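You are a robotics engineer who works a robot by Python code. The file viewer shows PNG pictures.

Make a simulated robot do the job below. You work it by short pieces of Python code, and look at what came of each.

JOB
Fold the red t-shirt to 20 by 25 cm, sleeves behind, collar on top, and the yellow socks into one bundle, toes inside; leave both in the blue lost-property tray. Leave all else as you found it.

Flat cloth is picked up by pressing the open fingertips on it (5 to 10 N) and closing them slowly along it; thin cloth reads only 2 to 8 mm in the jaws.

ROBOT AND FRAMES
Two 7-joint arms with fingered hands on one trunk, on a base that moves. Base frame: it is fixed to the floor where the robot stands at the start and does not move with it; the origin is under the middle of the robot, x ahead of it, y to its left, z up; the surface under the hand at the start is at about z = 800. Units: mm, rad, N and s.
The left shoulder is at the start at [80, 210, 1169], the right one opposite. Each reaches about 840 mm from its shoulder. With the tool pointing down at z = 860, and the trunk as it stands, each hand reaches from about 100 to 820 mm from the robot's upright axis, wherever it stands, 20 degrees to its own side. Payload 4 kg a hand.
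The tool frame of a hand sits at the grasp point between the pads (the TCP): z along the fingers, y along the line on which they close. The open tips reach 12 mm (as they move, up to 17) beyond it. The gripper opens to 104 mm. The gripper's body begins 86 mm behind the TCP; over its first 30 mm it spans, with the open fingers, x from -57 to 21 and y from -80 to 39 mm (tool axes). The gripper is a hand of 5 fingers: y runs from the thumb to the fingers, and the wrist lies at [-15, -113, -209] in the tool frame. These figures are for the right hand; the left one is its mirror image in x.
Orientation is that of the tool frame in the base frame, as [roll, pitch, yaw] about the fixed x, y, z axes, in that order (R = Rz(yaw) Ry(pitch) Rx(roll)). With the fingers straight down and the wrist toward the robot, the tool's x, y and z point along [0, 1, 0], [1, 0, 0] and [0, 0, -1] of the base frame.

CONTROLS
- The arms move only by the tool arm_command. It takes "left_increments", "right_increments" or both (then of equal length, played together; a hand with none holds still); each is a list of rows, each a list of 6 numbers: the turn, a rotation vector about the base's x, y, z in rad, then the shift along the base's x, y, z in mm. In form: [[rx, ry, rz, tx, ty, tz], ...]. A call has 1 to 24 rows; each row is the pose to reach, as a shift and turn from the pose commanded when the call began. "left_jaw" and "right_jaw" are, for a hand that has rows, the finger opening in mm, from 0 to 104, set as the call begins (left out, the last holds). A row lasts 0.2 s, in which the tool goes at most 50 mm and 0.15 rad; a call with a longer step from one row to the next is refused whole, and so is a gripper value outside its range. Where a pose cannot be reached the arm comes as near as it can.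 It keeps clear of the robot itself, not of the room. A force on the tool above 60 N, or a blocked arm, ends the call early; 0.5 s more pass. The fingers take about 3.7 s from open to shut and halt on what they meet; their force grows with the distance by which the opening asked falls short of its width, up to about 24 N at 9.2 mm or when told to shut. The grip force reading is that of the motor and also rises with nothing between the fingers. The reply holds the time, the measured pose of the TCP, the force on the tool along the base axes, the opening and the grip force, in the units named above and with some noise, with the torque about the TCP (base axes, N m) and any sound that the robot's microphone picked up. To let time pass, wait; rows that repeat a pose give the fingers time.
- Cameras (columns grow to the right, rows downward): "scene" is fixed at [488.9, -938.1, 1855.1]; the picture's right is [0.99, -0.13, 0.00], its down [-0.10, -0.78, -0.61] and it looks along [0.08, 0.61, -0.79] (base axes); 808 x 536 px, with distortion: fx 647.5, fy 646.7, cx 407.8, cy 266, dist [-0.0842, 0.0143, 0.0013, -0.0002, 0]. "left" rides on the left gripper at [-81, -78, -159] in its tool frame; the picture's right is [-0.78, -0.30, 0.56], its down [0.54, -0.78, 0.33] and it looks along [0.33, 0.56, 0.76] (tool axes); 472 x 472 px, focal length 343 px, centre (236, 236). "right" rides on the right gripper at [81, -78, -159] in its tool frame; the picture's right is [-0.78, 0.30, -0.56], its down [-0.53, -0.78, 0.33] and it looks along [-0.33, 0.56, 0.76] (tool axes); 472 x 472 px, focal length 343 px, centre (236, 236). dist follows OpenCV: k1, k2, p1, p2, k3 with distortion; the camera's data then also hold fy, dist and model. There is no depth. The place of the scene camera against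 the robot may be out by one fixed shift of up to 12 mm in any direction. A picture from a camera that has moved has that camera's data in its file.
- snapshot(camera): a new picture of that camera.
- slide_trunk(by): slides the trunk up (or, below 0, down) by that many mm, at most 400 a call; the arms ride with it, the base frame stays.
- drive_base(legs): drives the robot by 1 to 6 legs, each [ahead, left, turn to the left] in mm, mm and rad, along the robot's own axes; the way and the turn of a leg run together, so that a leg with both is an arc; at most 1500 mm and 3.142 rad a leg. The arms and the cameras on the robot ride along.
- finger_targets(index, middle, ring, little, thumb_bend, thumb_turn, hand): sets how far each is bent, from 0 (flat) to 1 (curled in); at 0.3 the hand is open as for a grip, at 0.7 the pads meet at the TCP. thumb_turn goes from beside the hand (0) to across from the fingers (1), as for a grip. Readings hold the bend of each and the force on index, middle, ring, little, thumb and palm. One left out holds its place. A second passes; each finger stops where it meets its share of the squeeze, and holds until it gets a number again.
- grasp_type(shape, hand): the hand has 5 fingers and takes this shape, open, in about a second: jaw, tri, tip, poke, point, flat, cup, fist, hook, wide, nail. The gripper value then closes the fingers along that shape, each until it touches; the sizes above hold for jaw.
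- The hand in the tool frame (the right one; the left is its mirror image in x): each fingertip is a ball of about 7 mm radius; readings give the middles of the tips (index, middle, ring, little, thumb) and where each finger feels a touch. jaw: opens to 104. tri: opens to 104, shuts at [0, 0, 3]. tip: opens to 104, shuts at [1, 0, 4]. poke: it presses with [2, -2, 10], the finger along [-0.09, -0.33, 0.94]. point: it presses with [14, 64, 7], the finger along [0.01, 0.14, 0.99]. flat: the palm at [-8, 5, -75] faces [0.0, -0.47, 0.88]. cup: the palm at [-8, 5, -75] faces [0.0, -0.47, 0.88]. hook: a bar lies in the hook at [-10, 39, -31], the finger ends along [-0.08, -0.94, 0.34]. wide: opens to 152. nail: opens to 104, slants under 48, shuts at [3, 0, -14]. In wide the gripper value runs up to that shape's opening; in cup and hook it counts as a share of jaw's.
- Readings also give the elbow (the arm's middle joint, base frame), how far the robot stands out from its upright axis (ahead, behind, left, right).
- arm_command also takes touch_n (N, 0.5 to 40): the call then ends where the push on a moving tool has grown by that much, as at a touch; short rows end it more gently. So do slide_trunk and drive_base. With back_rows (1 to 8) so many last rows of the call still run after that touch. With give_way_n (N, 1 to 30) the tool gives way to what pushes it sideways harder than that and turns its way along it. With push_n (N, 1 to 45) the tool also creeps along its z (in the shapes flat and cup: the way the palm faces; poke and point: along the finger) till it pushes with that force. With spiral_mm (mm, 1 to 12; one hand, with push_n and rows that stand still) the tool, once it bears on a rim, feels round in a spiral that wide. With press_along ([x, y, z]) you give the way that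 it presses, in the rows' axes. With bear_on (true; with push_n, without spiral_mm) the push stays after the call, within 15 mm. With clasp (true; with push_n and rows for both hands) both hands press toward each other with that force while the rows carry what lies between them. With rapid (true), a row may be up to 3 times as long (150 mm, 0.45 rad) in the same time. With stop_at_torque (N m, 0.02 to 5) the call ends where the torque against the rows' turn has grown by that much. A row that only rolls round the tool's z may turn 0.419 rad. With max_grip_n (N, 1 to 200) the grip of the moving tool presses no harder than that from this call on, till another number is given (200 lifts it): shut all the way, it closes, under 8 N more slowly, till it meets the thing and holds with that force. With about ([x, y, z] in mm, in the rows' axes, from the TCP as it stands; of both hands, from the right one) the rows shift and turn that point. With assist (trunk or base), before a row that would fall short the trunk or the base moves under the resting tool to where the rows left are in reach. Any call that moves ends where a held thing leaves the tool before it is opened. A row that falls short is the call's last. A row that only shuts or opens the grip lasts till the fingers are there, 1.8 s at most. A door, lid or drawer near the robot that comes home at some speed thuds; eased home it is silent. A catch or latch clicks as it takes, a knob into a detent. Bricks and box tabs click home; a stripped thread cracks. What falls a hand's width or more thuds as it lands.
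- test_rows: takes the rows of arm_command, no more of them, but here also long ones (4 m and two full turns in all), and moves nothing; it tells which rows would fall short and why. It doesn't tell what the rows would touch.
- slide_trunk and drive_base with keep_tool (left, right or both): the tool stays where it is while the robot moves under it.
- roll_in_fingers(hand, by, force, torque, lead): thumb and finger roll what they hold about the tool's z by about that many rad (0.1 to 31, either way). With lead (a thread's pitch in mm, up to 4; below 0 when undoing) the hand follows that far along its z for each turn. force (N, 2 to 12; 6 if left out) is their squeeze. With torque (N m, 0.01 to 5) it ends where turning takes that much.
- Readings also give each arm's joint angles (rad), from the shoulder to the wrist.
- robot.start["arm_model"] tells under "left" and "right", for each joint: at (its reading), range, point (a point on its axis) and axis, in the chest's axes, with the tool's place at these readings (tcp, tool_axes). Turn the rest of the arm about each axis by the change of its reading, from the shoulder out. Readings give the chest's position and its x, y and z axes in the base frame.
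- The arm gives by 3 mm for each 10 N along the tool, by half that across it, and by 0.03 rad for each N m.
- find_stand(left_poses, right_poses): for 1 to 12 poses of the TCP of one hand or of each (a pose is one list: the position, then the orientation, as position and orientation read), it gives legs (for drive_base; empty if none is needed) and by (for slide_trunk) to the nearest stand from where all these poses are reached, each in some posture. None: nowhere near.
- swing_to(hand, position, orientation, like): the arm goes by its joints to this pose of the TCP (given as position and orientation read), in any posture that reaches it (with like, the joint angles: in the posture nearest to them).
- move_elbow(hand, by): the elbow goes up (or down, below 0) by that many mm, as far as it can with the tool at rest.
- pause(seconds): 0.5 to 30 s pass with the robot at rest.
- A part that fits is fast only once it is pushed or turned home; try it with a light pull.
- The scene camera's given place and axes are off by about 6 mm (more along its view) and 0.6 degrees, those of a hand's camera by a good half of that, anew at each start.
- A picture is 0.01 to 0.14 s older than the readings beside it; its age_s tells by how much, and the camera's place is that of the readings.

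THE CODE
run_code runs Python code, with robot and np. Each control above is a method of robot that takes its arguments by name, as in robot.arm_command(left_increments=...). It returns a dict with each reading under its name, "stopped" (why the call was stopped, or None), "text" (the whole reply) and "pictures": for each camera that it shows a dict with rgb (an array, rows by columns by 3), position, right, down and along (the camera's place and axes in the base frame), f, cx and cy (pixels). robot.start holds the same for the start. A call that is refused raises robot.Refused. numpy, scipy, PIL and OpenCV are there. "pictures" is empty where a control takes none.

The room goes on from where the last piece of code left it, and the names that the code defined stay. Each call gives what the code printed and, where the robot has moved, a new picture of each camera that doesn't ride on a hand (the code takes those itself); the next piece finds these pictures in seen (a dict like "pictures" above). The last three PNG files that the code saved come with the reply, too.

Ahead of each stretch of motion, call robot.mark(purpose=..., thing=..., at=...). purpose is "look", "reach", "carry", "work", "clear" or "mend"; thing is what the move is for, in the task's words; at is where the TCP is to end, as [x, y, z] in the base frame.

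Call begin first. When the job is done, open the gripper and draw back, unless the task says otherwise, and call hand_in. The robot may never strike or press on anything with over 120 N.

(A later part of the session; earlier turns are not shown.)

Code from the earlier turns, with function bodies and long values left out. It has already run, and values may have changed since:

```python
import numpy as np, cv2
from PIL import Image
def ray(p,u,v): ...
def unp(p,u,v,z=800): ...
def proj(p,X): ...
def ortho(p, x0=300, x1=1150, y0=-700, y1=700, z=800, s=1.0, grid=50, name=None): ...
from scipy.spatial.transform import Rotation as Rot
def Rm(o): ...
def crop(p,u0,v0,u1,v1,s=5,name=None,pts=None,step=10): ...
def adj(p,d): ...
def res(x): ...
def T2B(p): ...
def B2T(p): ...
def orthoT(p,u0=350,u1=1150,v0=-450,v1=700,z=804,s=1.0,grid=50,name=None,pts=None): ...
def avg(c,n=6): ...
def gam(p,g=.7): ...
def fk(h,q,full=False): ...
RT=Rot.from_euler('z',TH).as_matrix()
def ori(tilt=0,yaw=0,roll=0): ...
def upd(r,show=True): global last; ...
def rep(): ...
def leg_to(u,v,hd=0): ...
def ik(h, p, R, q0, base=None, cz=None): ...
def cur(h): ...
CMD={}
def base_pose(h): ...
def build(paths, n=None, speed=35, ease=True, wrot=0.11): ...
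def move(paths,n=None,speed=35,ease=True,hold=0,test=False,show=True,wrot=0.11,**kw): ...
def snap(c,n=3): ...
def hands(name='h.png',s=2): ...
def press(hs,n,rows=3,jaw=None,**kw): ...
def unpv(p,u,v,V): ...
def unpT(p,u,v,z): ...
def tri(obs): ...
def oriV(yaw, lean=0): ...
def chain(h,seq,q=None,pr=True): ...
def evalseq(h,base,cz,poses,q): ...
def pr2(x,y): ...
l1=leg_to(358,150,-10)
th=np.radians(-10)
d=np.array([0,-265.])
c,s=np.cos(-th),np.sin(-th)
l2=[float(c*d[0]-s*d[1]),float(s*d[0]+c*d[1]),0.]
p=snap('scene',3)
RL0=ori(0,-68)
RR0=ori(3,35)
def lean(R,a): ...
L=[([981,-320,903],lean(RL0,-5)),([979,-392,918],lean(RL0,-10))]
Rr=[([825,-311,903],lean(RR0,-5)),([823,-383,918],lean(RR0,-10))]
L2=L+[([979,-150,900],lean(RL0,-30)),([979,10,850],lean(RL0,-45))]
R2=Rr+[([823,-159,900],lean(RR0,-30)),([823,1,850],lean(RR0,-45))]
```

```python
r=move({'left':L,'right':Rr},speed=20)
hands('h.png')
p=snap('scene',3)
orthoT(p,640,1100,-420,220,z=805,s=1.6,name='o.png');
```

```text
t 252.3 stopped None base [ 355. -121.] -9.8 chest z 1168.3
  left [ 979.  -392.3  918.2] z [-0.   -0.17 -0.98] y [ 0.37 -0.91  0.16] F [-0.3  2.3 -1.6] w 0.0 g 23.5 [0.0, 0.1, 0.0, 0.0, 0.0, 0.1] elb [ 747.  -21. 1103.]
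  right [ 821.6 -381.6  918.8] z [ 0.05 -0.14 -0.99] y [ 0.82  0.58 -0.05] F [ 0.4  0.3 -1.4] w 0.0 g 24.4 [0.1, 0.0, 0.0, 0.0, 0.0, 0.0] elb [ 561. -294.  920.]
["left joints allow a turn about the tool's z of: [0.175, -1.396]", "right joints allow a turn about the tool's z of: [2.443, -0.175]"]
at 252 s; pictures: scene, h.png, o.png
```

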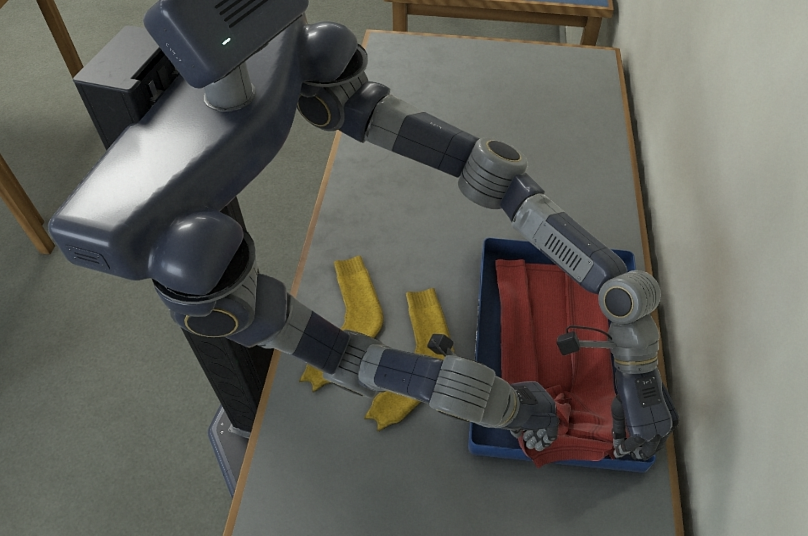

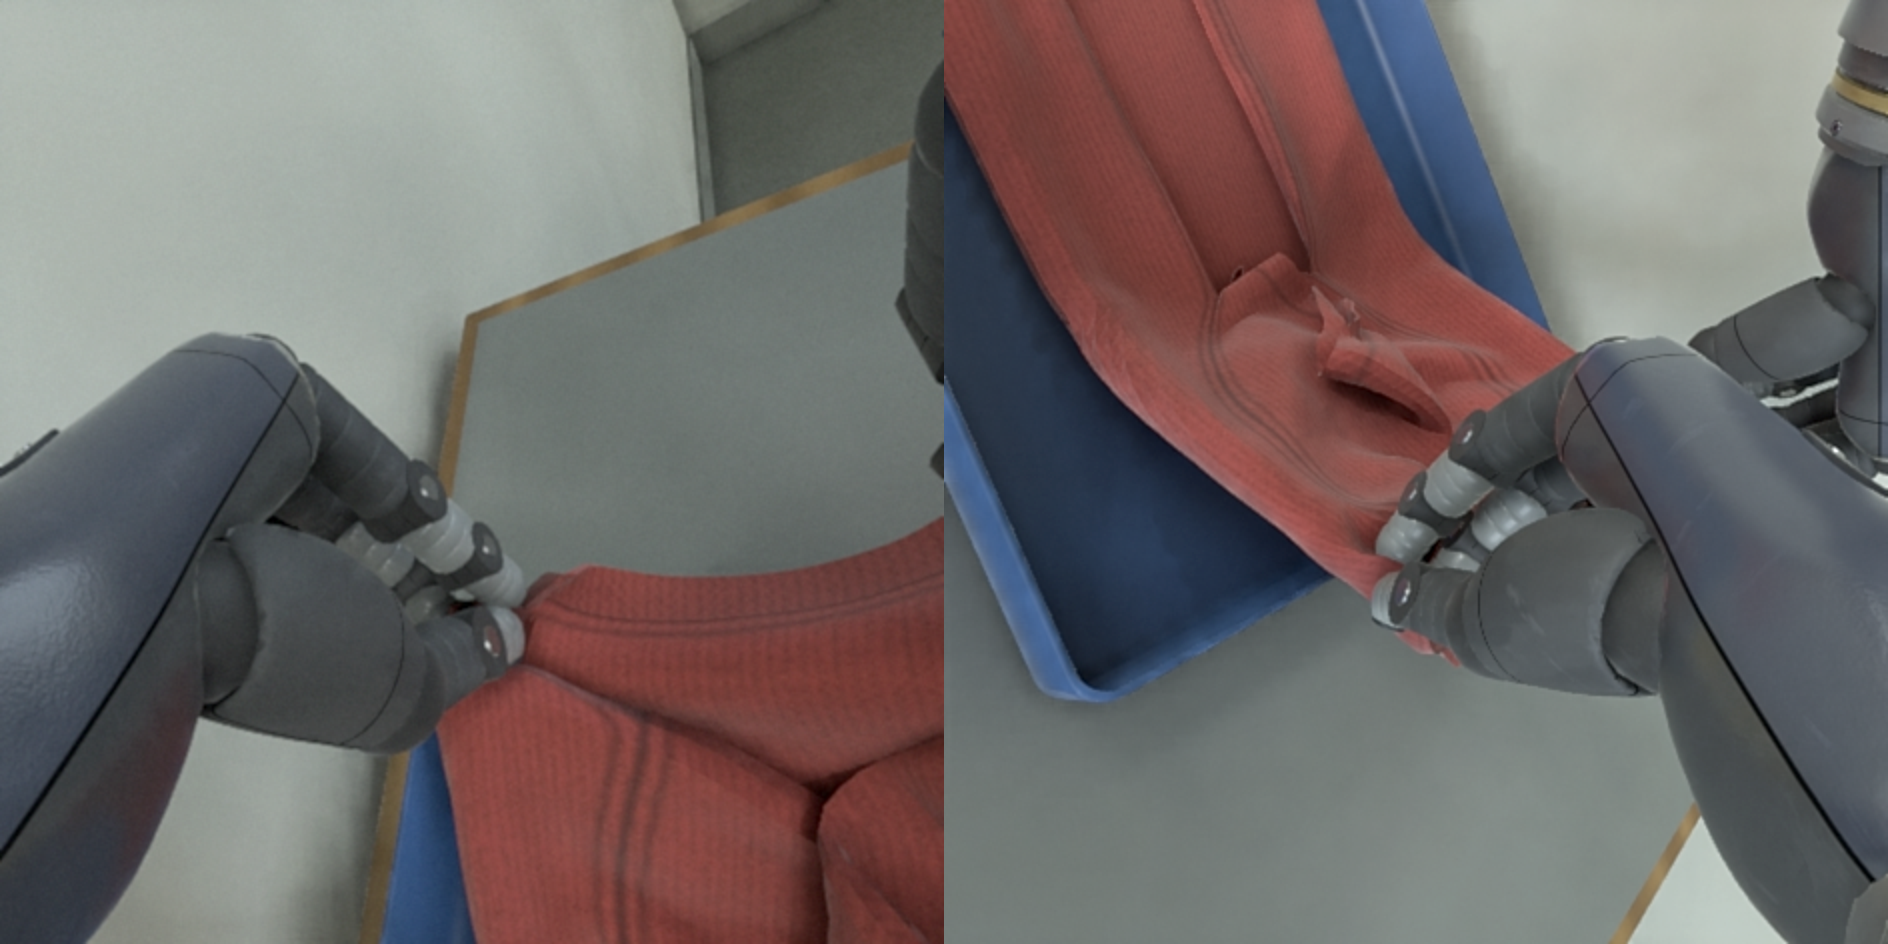

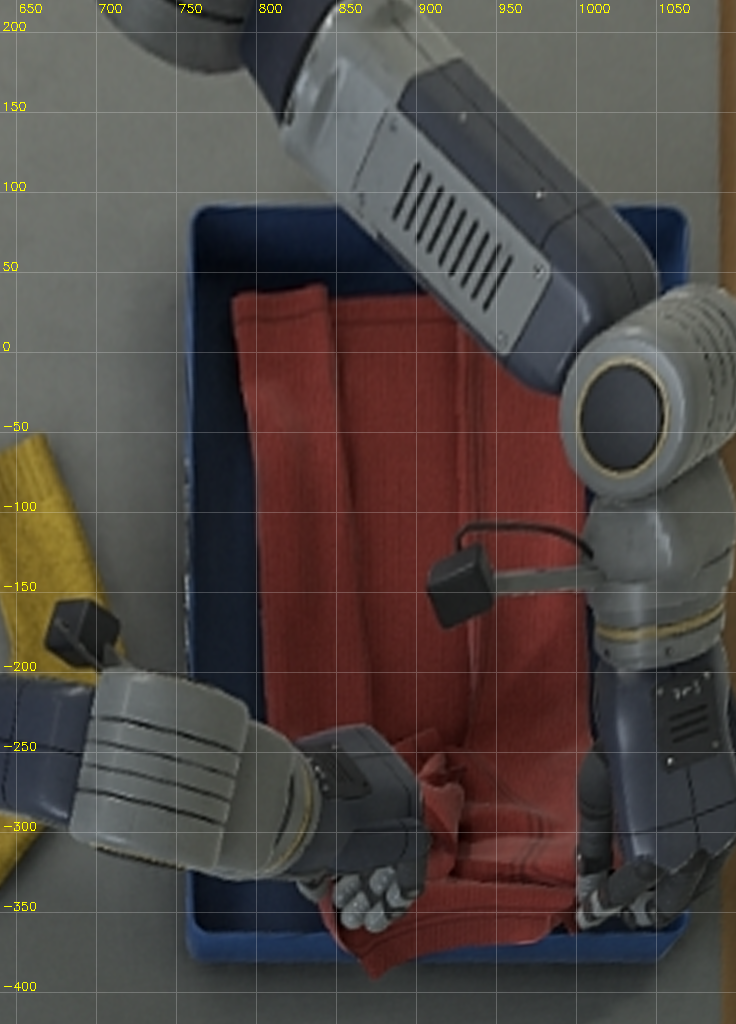

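```python
robot.mark(purpose='work',thing='red t-shirt, collar half folded over the hem half',at=list(T2B([961,17,855])))
L=[([979,-402,930],lean(RL0,-14)),([976,-330,935],lean(RL0,-22)),([969,-140,915],lean(RL0,-30))]
Rr=[([823,-393,930],lean(RR0,-14)),([820,-326,935],lean(RR0,-26)),([813,-156,915],lean(RR0,-45))]
move({'left':L,'right':Rr},speed=22,test=True)
for a in(-50,-60,-70):
  move({'left':L+[([961,15,862],lean(RL0,-32))],'right':Rr+[([806,-9,862],lean(RR0,a))]},speed=40,test=True)
```

```text
15 rows: every row is in reach
left fingertips at the last pose, as now bent (base frame): [[896.0, -384.0, 914.0], [915.0, -379.0, 910.0], [929.0, -375.0, 909.0], [946.0, -370.0, 918.0], [900.0, -371.0, 908.0]]
right fingertips at the last pose, as now bent (base frame): [[758.0, -350.0, 904.0], [762.0, -365.0, 915.0], [763.0, -373.0, 930.0], [773.0, -374.0, 946.0], [747.0, -357.0, 913.0]]
14 rows: every row is in reach
left fingertips at the last pose, as now bent (base frame): [[928.0, -232.0, 861.0], [946.0, -227.0, 857.0], [960.0, -224.0, 856.0], [977.0, -218.0, 864.0], [932.0, -220.0, 854.0]]
right fingertips at the last pose, as now bent (base frame): [[788.0, -207.0, 851.0], [792.0, -221.0, 863.0], [794.0, -228.0, 878.0], [804.0, -228.0, 894.0], [777.0, -213.0, 861.0]]
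14 rows: every row is in reach
left fingertips at the last pose, as now bent (base frame): [[928.0, -232.0, 861.0], [946.0, -227.0, 857.0], [960.0, -224.0, 856.0], [977.0, -218.0, 864.0], [932.0, -220.0, 854.0]]
right fingertips at the last pose, as now bent (base frame): [[787.0, -209.0, 850.0], [792.0, -220.0, 864.0], [794.0, -225.0, 880.0], [805.0, -222.0, 895.0], [777.0, -213.0, 861.0]]
14 rows: right hand would fall short: row 14 (row 14: joint 4 at its end (1 is at the shoulder); short by 7.0 mm and 0.017 rad; no clear posture reaches the last pose from here; it does with the base 71.0 mm ahead and 71.0 to the left; it does with the tool turned by [0.244, -0.07, 0.052] rad about the base axes; with assist the robot looks for a place from which the rows are in reach)
left fingertips at the last pose, as now bent (base frame): [[928.0, -232.0, 861.0], [946.0, -227.0, 857.0], [960.0, -224.0, 856.0], [977.0, -218.0, 864.0], [932.0, -220.0, 854.0]]
right fingertips at the last pose, as now bent (base frame): [[787.0, -212.0, 849.0], [792.0, -220.0, 865.0], [795.0, -222.0, 882.0], [807.0, -217.0, 895.0], [777.0, -213.0, 861.0]]
at 252 s; pictures: scene
```

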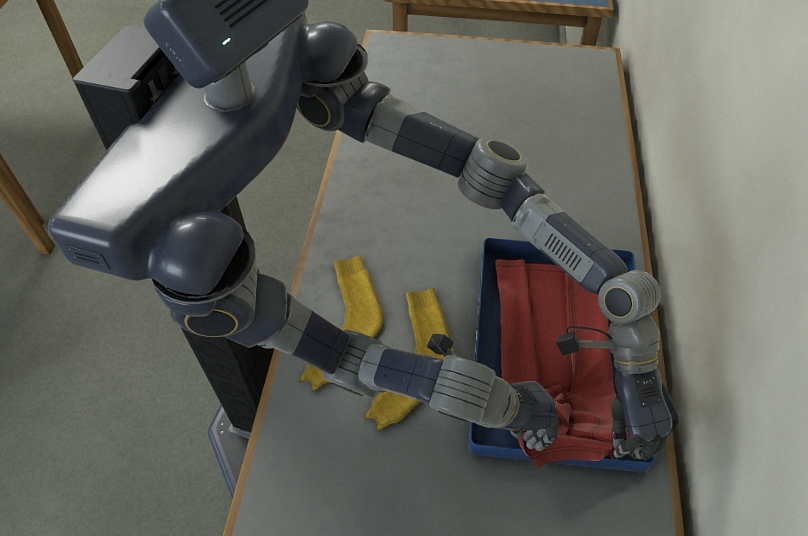

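```python
r=move({'left':L,'right':Rr},speed=22)
hands('h.png')
p=snap('scene',3)
crop(p,440,200,700,480,4,'c.png')
```

```text
t 256.3 stopped None base [ 355. -121.] -9.8 chest z 1168.5
  left [ 968.6 -138.7  915.4] z [ 0.01 -0.5  -0.86] y [ 0.38 -0.8   0.47] F [-2.1  2.9 -1. ] w 0.0 g 23.9 [0.0, 0.1, 0.0, 0.0, 0.0, 0.0] elb [674. 198. 988.]
  right [ 811.9 -154.4  915.5] z [ 0.05 -0.68 -0.73] y [ 0.82  0.44 -0.36] F [0.1 1.3 1.1] w 0.0 g 23.5 [0.0, 0.0, 0.0, 0.0, 0.0, 0.1] elb [ 532. -217.  930.]
["left joints allow a turn about the tool's z of: [1.047, -3.316]", "right joints allow a turn about the tool's z of: [1.745, -1.745]"]
at 256 s; pictures: scene, h.png, c.png
```

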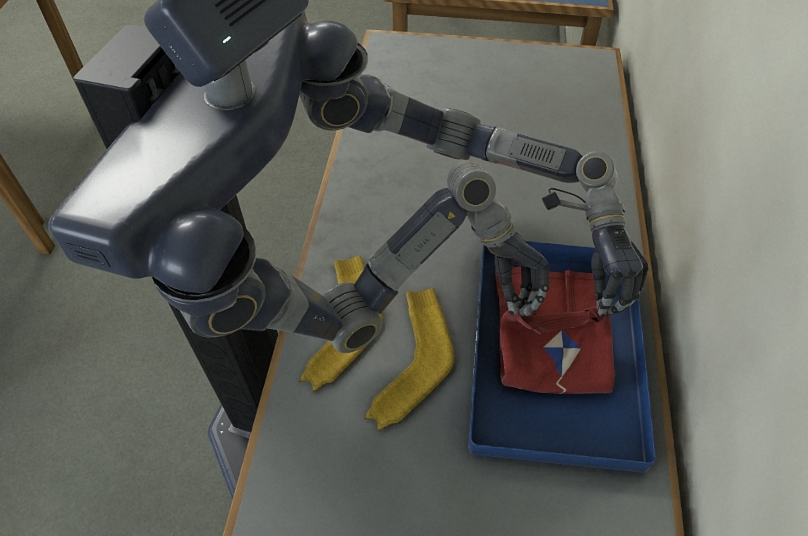

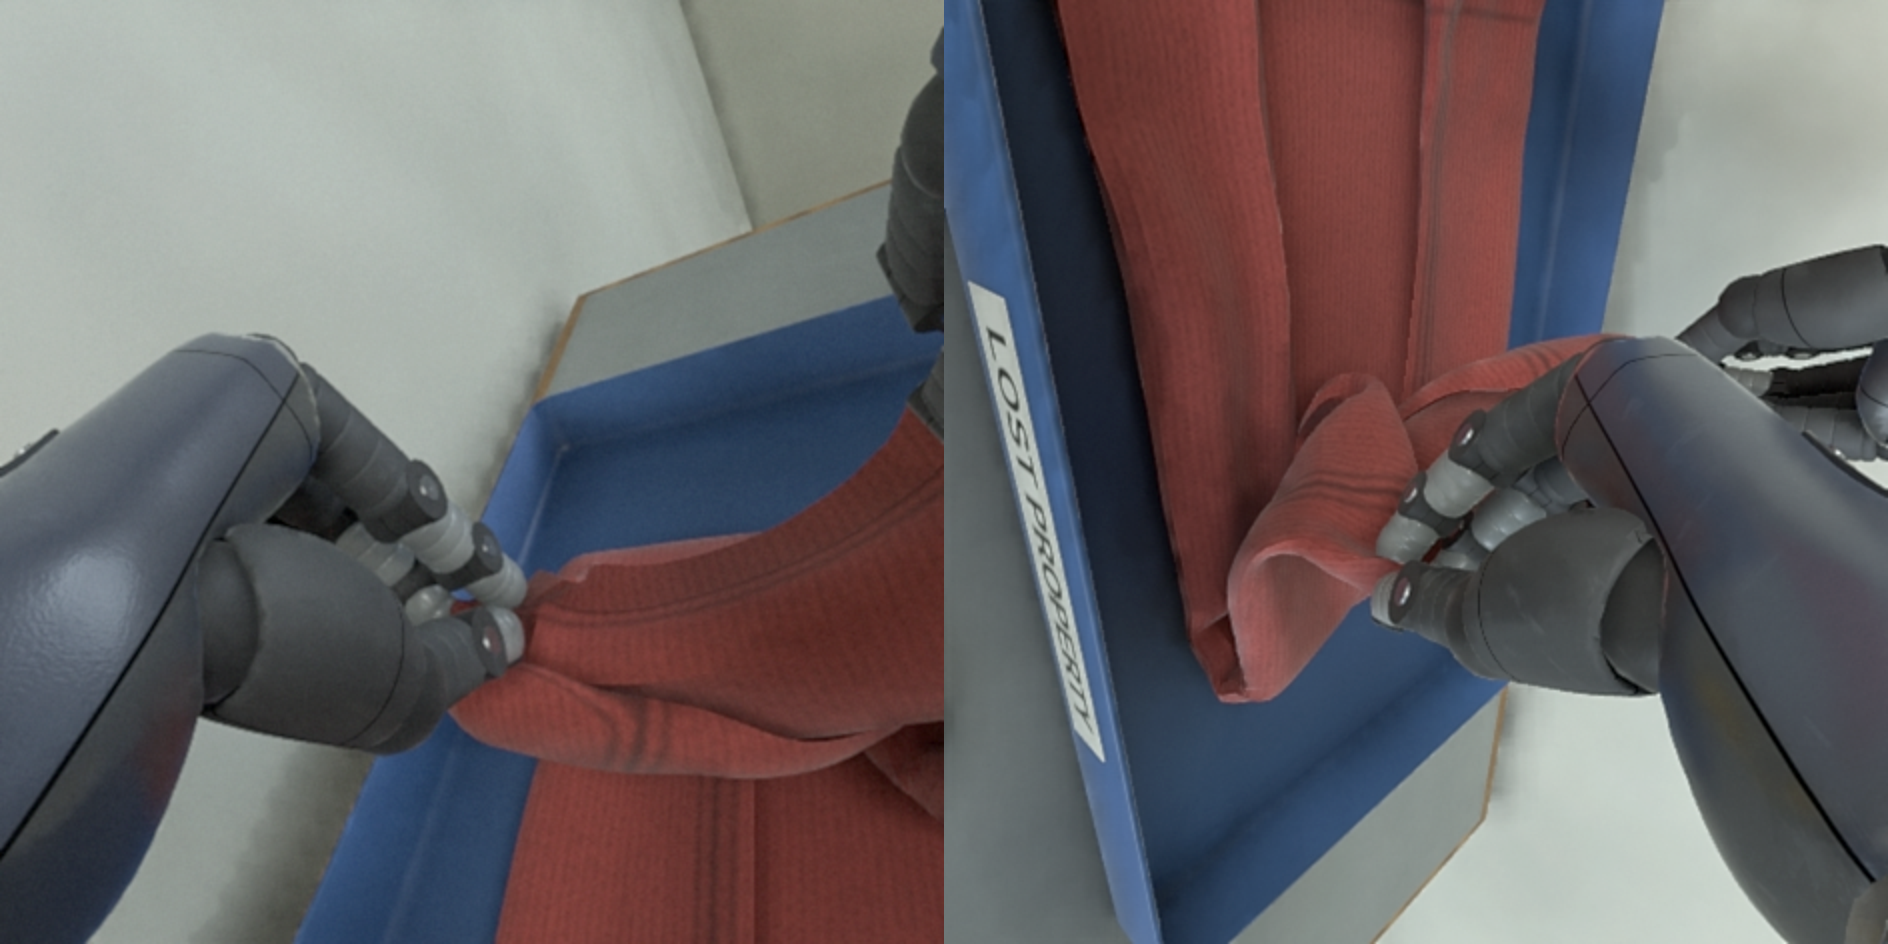

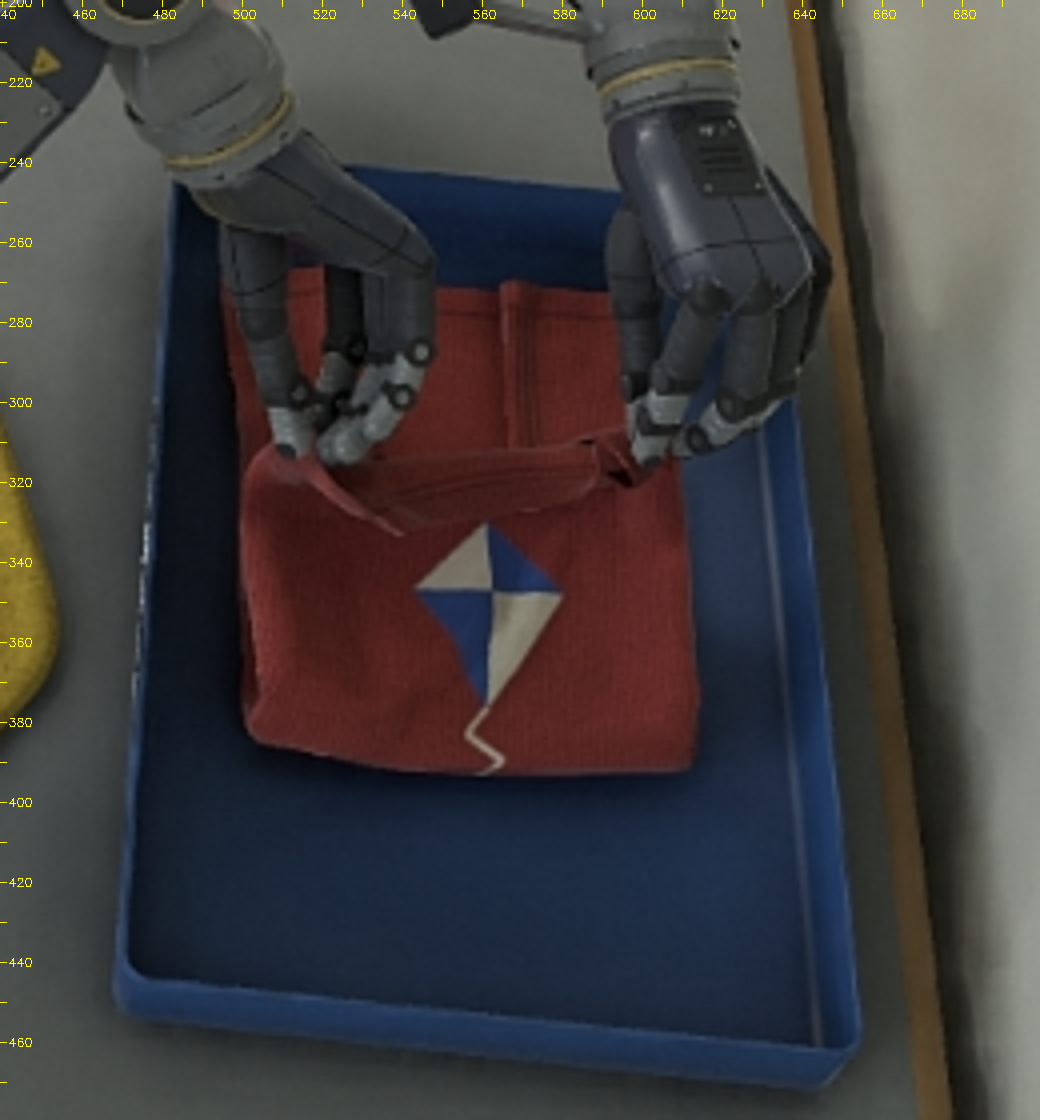

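```python
orthoT(p,740,1080,-320,100,z=806,s=2.4,grid=20,name='o.png');
```

```text
at 256 s; pictures: o.png
```

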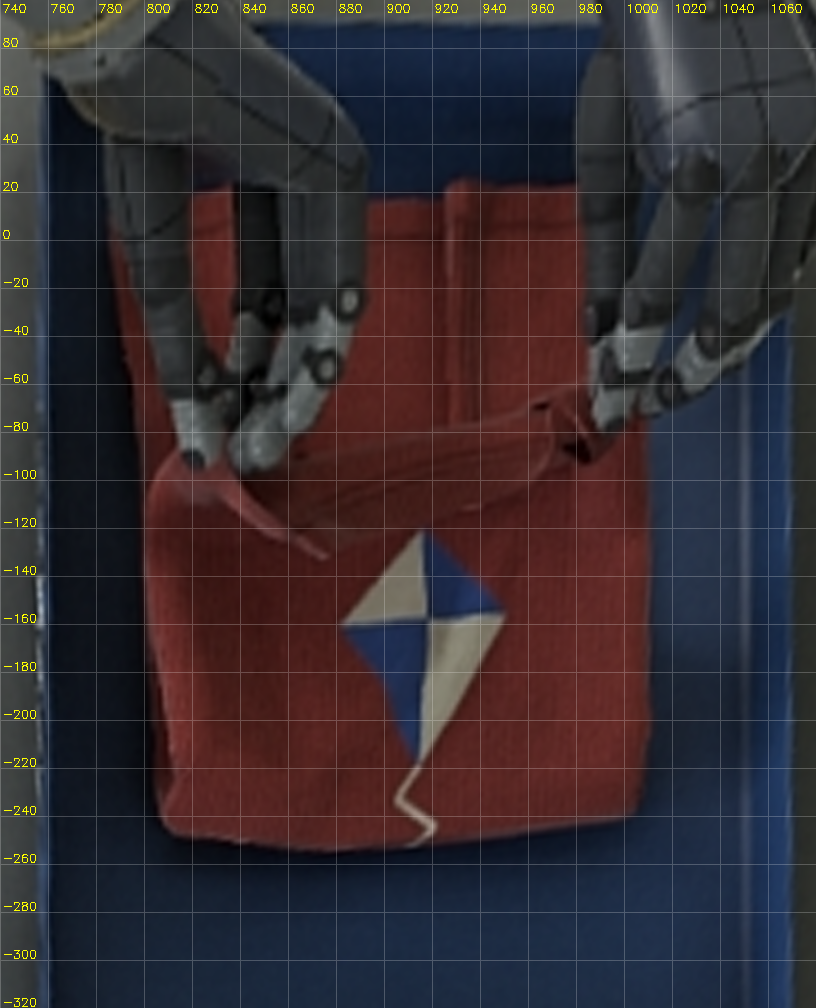

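```python
L=[([965,-50,893],lean(RL0,-34)),([963,14,868],lean(RL0,-36))]
Rr=[([809,-70,894],lean(RR0,-56)),([807,-8,870],lean(RR0,-63))]
move({'left':L,'right':Rr},speed=20,test=True)
r=move({'left':L,'right':Rr},speed=20)
hands('h.png')
p=snap('scene',3)
orthoT(p,740,1080,-320,140,z=820,s=2.4,grid=20,name='o.png');
```

```text
11 rows: every row is in reach
left fingertips at the last pose, as now bent (base frame): [[929.0, -233.0, 868.0], [947.0, -230.0, 862.0], [961.0, -226.0, 861.0], [979.0, -219.0, 869.0], [933.0, -222.0, 860.0]]
right fingertips at the last pose, as now bent (base frame): [[788.0, -209.0, 858.0], [792.0, -220.0, 873.0], [796.0, -223.0, 889.0], [807.0, -220.0, 903.0], [778.0, -212.0, 869.0]]
t 259.1 stopped None base [ 355. -121.] -9.8 chest z 1168.9
  left [962.7  15.5 867.8] z [ 0.   -0.59 -0.81] y [ 0.38 -0.75  0.55] F [-1.9  1.9  0.3] w 0.0 g 23.6 [0.0, 0.0, 0.0, 0.1, 0.1, 0.0] elb [630. 232. 971.]
  right [806.4  -6.7 870.3] z [ 0.05 -0.88 -0.48] y [ 0.82  0.31 -0.48] F [-0.2  0.7  0.9] w 0.0 g 23.6 [0.0, 0.0, 0.0, 0.0, 0.0, 0.0] elb [ 548. -120. 1033.]
["left joints allow a turn about the tool's z of: [0.349, -1.047]", "right joints allow a turn about the tool's z of: [0.349, -0.524]"]
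at 259 s; pictures: scene, h.png, o.png
```

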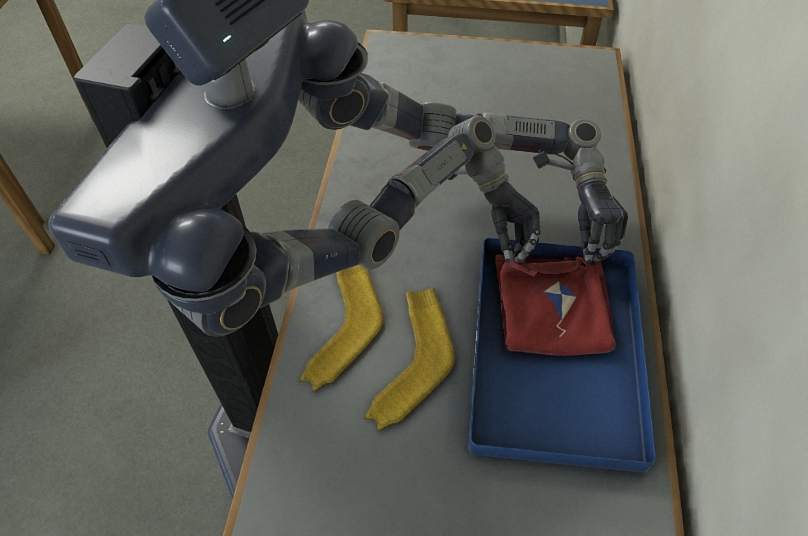

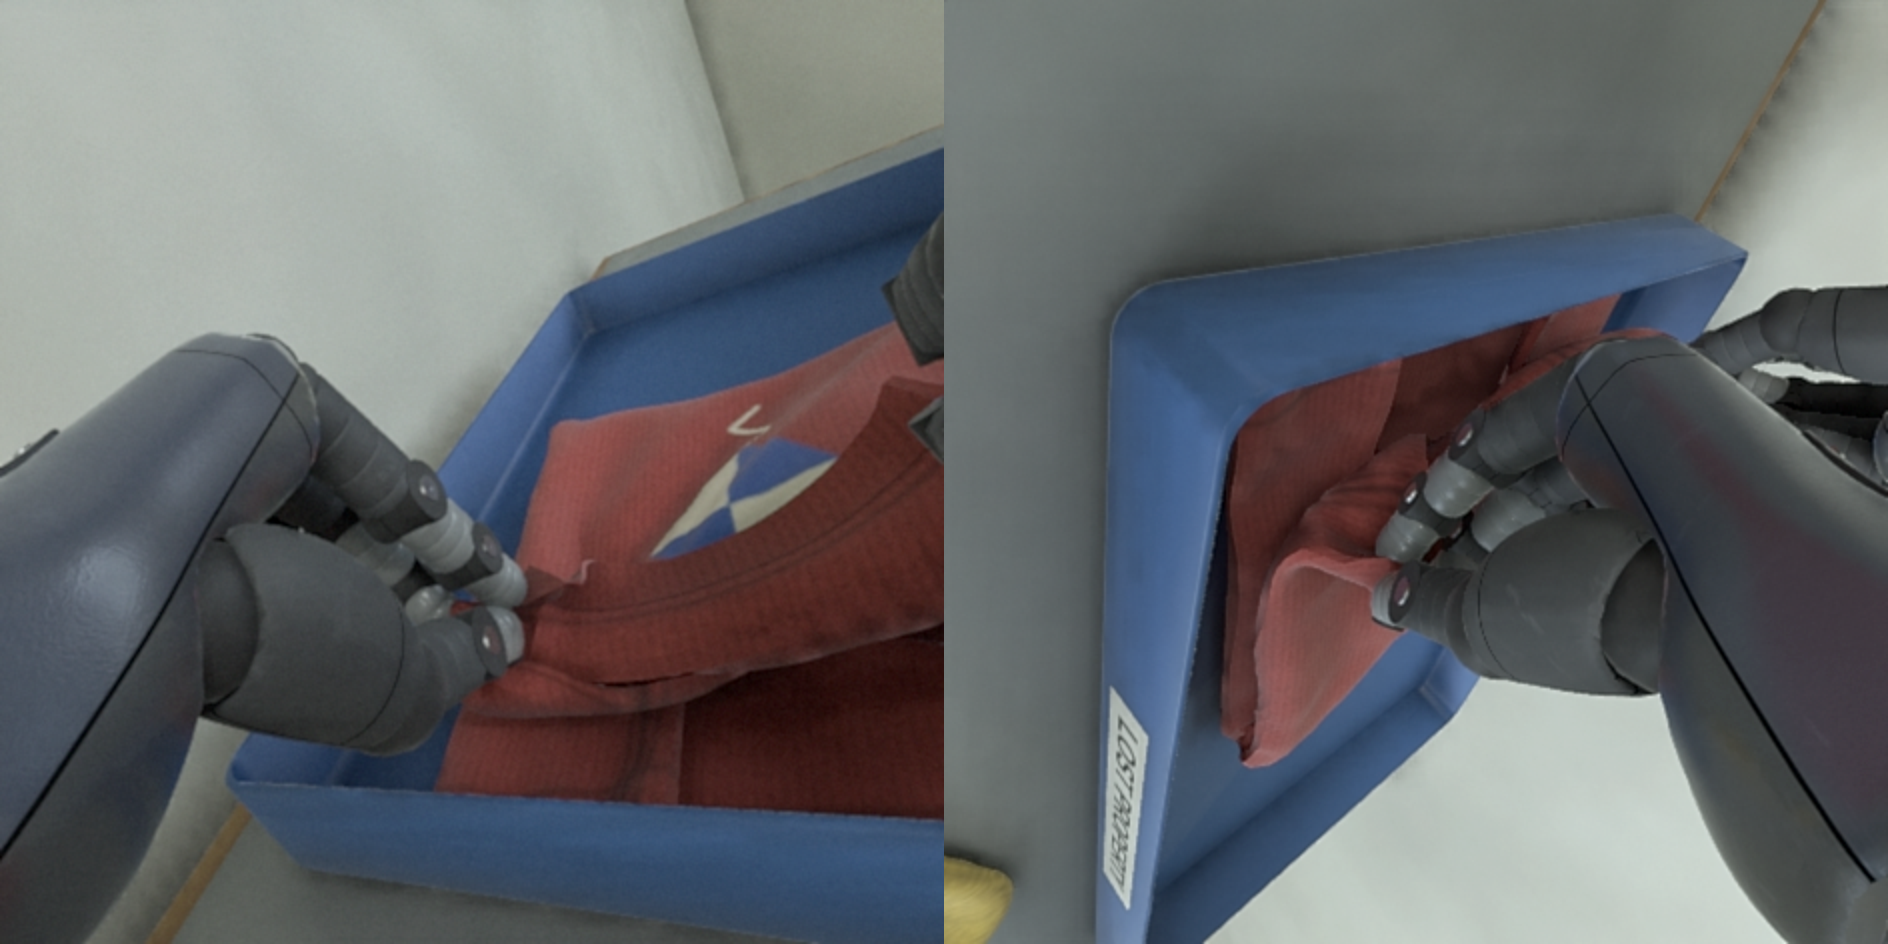

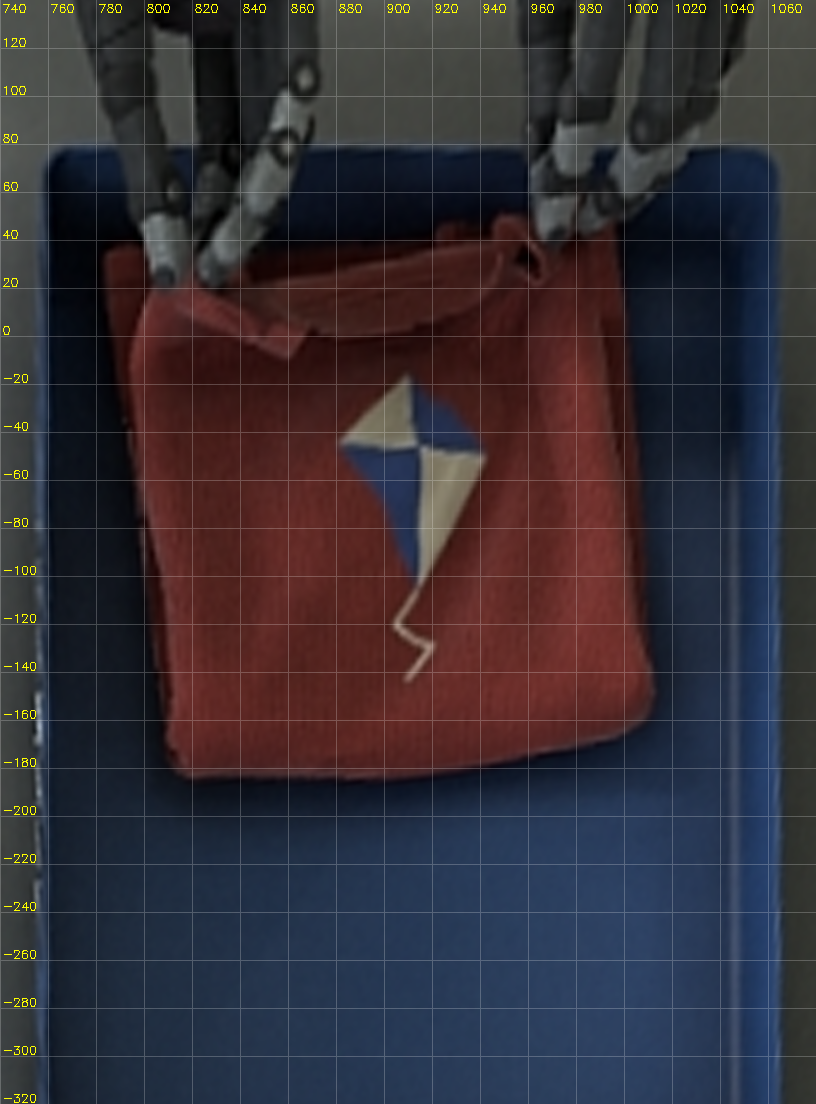

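```python
robot.mark(purpose='clear',thing='red t-shirt',at=list(T2B([960,10,925])))
r=move({'left':[([963,17,865],None)],'right':[([806,-4,867],None)]},n=1,hold=3,left_jaw=22,right_jaw=22,show=False)
r=move({'left':[([964,22,890],lean(RL0,-33)),([964,10,930],lean(RL0,-22))],'right':[([803,2,895],lean(RR0,-58)),([806,-12,935],lean(RR0,-42))]},n=5)
hands('h.png')
p=snap('scene',3)
orthoT(p,740,1080,-320,140,z=820,s=2.4,grid=20,name='o.png');
```

```text
["left joints allow a turn about the tool's z of: [0.349, -1.047]", "right joints allow a turn about the tool's z of: [0.349, -0.524]"]
t 261.9 stopped None base [ 355. -121.] -9.8 chest z 1168.5
  left [964.1  11.8 929.8] z [ 0.   -0.38 -0.93] y [ 0.38 -0.86  0.35] F [-1.6  1.   1.6] w 22.7 g 0.1 [0.0, 0.0, 0.0, 0.0, 0.0, 0.0] elb [ 647.  259. 1014.]
  right [805.1 -11.5 935.5] z [ 0.04 -0.65 -0.76] y [ 0.82  0.46 -0.35] F [-0.6  0.8  0.7] w 24.4 g 0.0 [0.0, 0.0, 0.1, 0.0, 0.0, 0.0] elb [ 545. -144.  996.]
["left joints allow a turn about the tool's z of: [1.047, -3.142]", "right joints allow a turn about the tool's z of: [1.222, -1.222]"]
at 262 s; pictures: scene, h.png, o.png
```

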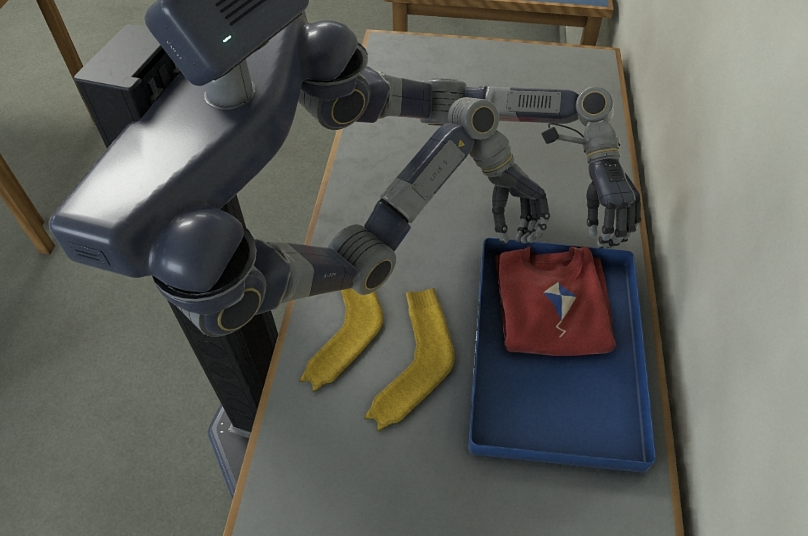

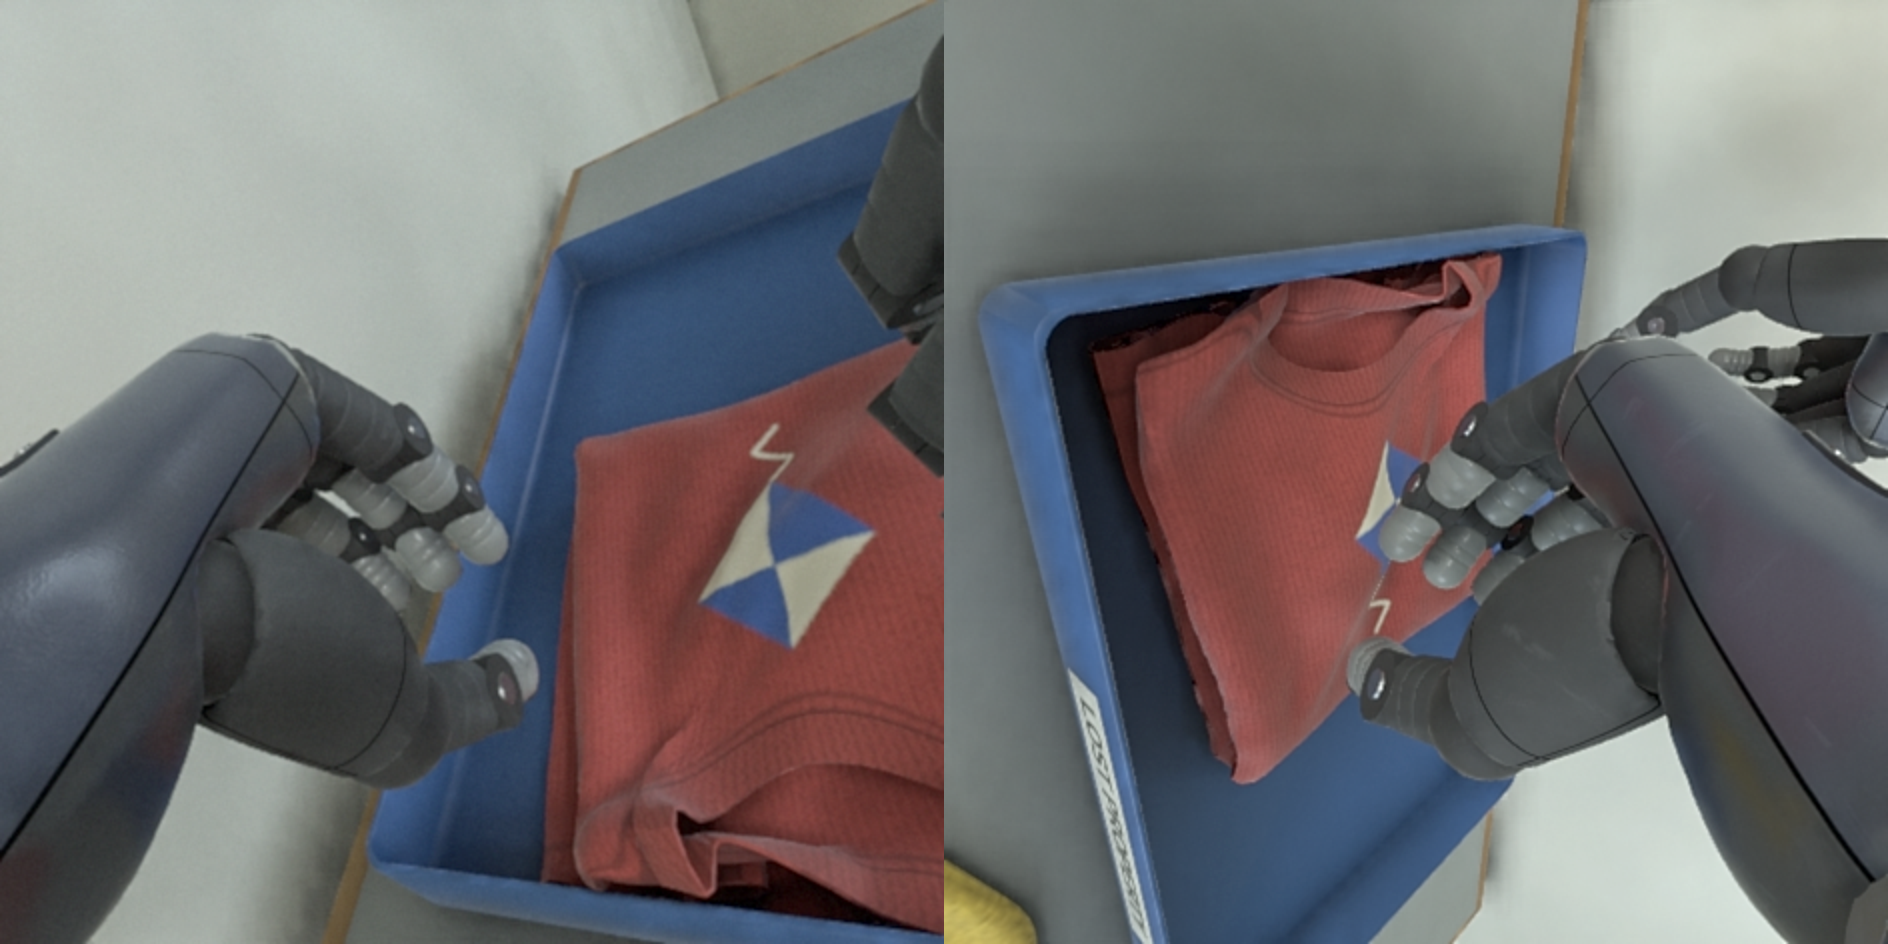

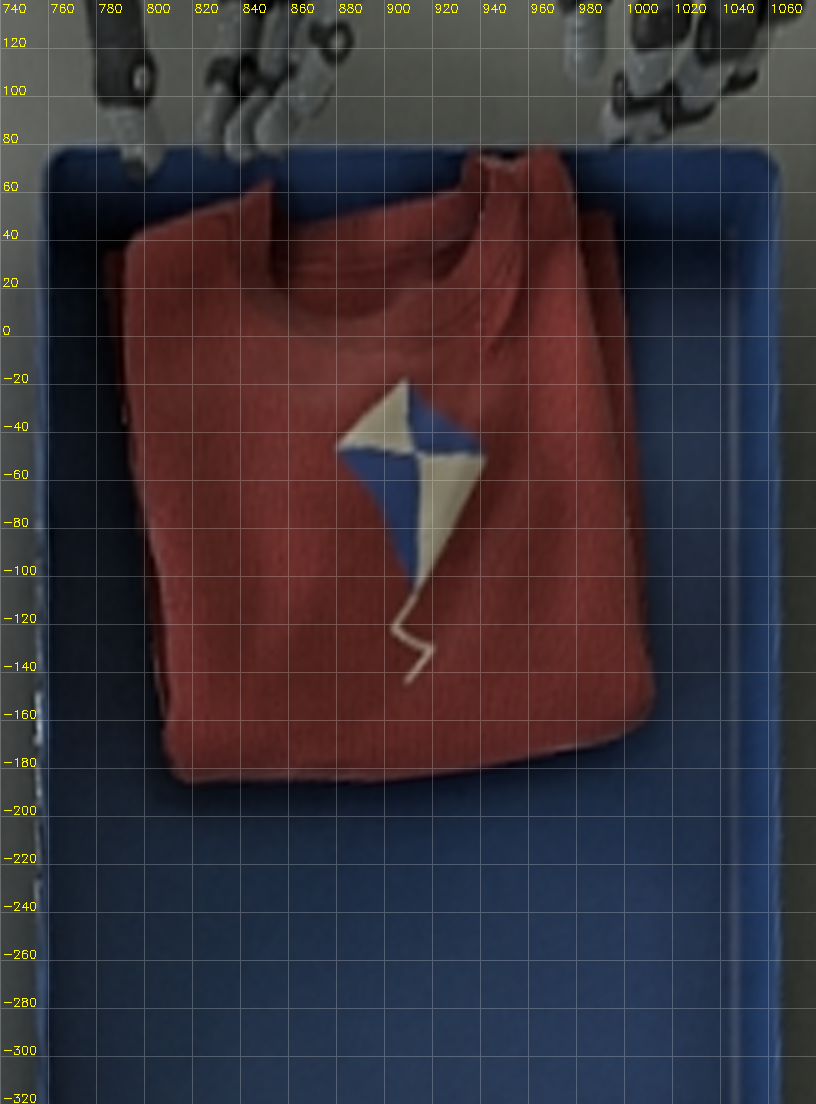

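```python
pr_=snap('right',4);pl_=snap('left',4);p=snap('scene',5)
def so(u,v,z=820): return proj(p,T2B(np.array([u,v,z],float)))
def R2(x,y): return (pr_,(x-944)/2-.25,y/2-.25)
def L2(x,y): return (pl_,x/2-.25,y/2-.25)
def S(x,y): return (p,*so(740+x/2.4,140-y/2.4))
for n,o in {'kite centre':[S(417,454),L2(775,566)],'kite top':[S(405,379),L2(793,648),R2(1388,443)],'kite near':[S(337,446),L2(875,533),R2(1357,538)],'kite far':[S(485,457),L2(700,602)],
 'tail end':[S(405,682),L2(776,426)],'near tip':[S(270,180),R2(1285,286)],'far tip':[S(475,150),L2(712,895),R2(1447,262)],'near shoulder':[S(126,245),R2(1137,366)],'near hem':[S(106,252),R2(1092,350)],
 'fold near':[S(178,778),R2(1240,782)],'fold far':[S(650,715),L2(579,442)],'far shoulder':[S(553,148),L2(592,886)],'far hem':[S(612,213),R2(1502,257)]}.items():
    X,e=tri(o);print(n,X.round(),np.round(e,1).tolist())
a=orthoT(pr_,740,1080,-240,100,z=825,s=2.4,grid=20);b=orthoT(pl_,740,1080,-240,100,z=825,s=2.4,grid=20)
Image.fromarray(np.hstack([a,b])).save('o.png')
Image.fromarray(cv2.resize(gam(pr_,.7)['rgb'][100:250,50:330],(1680,900),interpolation=cv2.INTER_CUBIC)).save('h.png')
```

```text
kite centre [908. -59. 833.] [[-1.5, 0.0], [-4.0, 0.1]]
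kite top [904. -26. 830.] [[-1.3, 0.1], [-3.7, -0.8], [-0.0, -0.5]]
kite near [873. -62. 841.] [[-1.8, -0.1], [-5.0, 0.7], [0.5, 0.3]]
kite far [939. -53. 823.] [[-1.1, 0.1], [-2.7, 0.0]]
tail end [ 906. -146.  823.] [[-1.4, -0.0], [-2.8, 0.3]]
near tip [850.  54. 831.] [[-0.7, 0.5], [2.0, -1.1]]
far tip [929.  57. 842.] [[-2.0, 0.6], [-6.1, -1.2], [1.0, -0.9]]
near shoulder [791.  34. 824.] [[-0.4, 0.2], [1.3, -0.6]]
near hem [783.  39. 814.] [[-0.8, 0.3], [2.6, -1.0]]
fold near [ 813. -185.  820.] [[-0.6, 0.1], [0.9, -0.6]]
fold far [1007. -163.  828.] [[-1.0, 0.2], [-1.6, 0.1]]
far shoulder [963.  59. 843.] [[-0.8, 0.2], [-2.5, -0.1]]
far hem [995.  49. 824.] [[0.3, -0.4], [-0.7, 0.5]]
at 262 s; pictures: o.png, h.png
```

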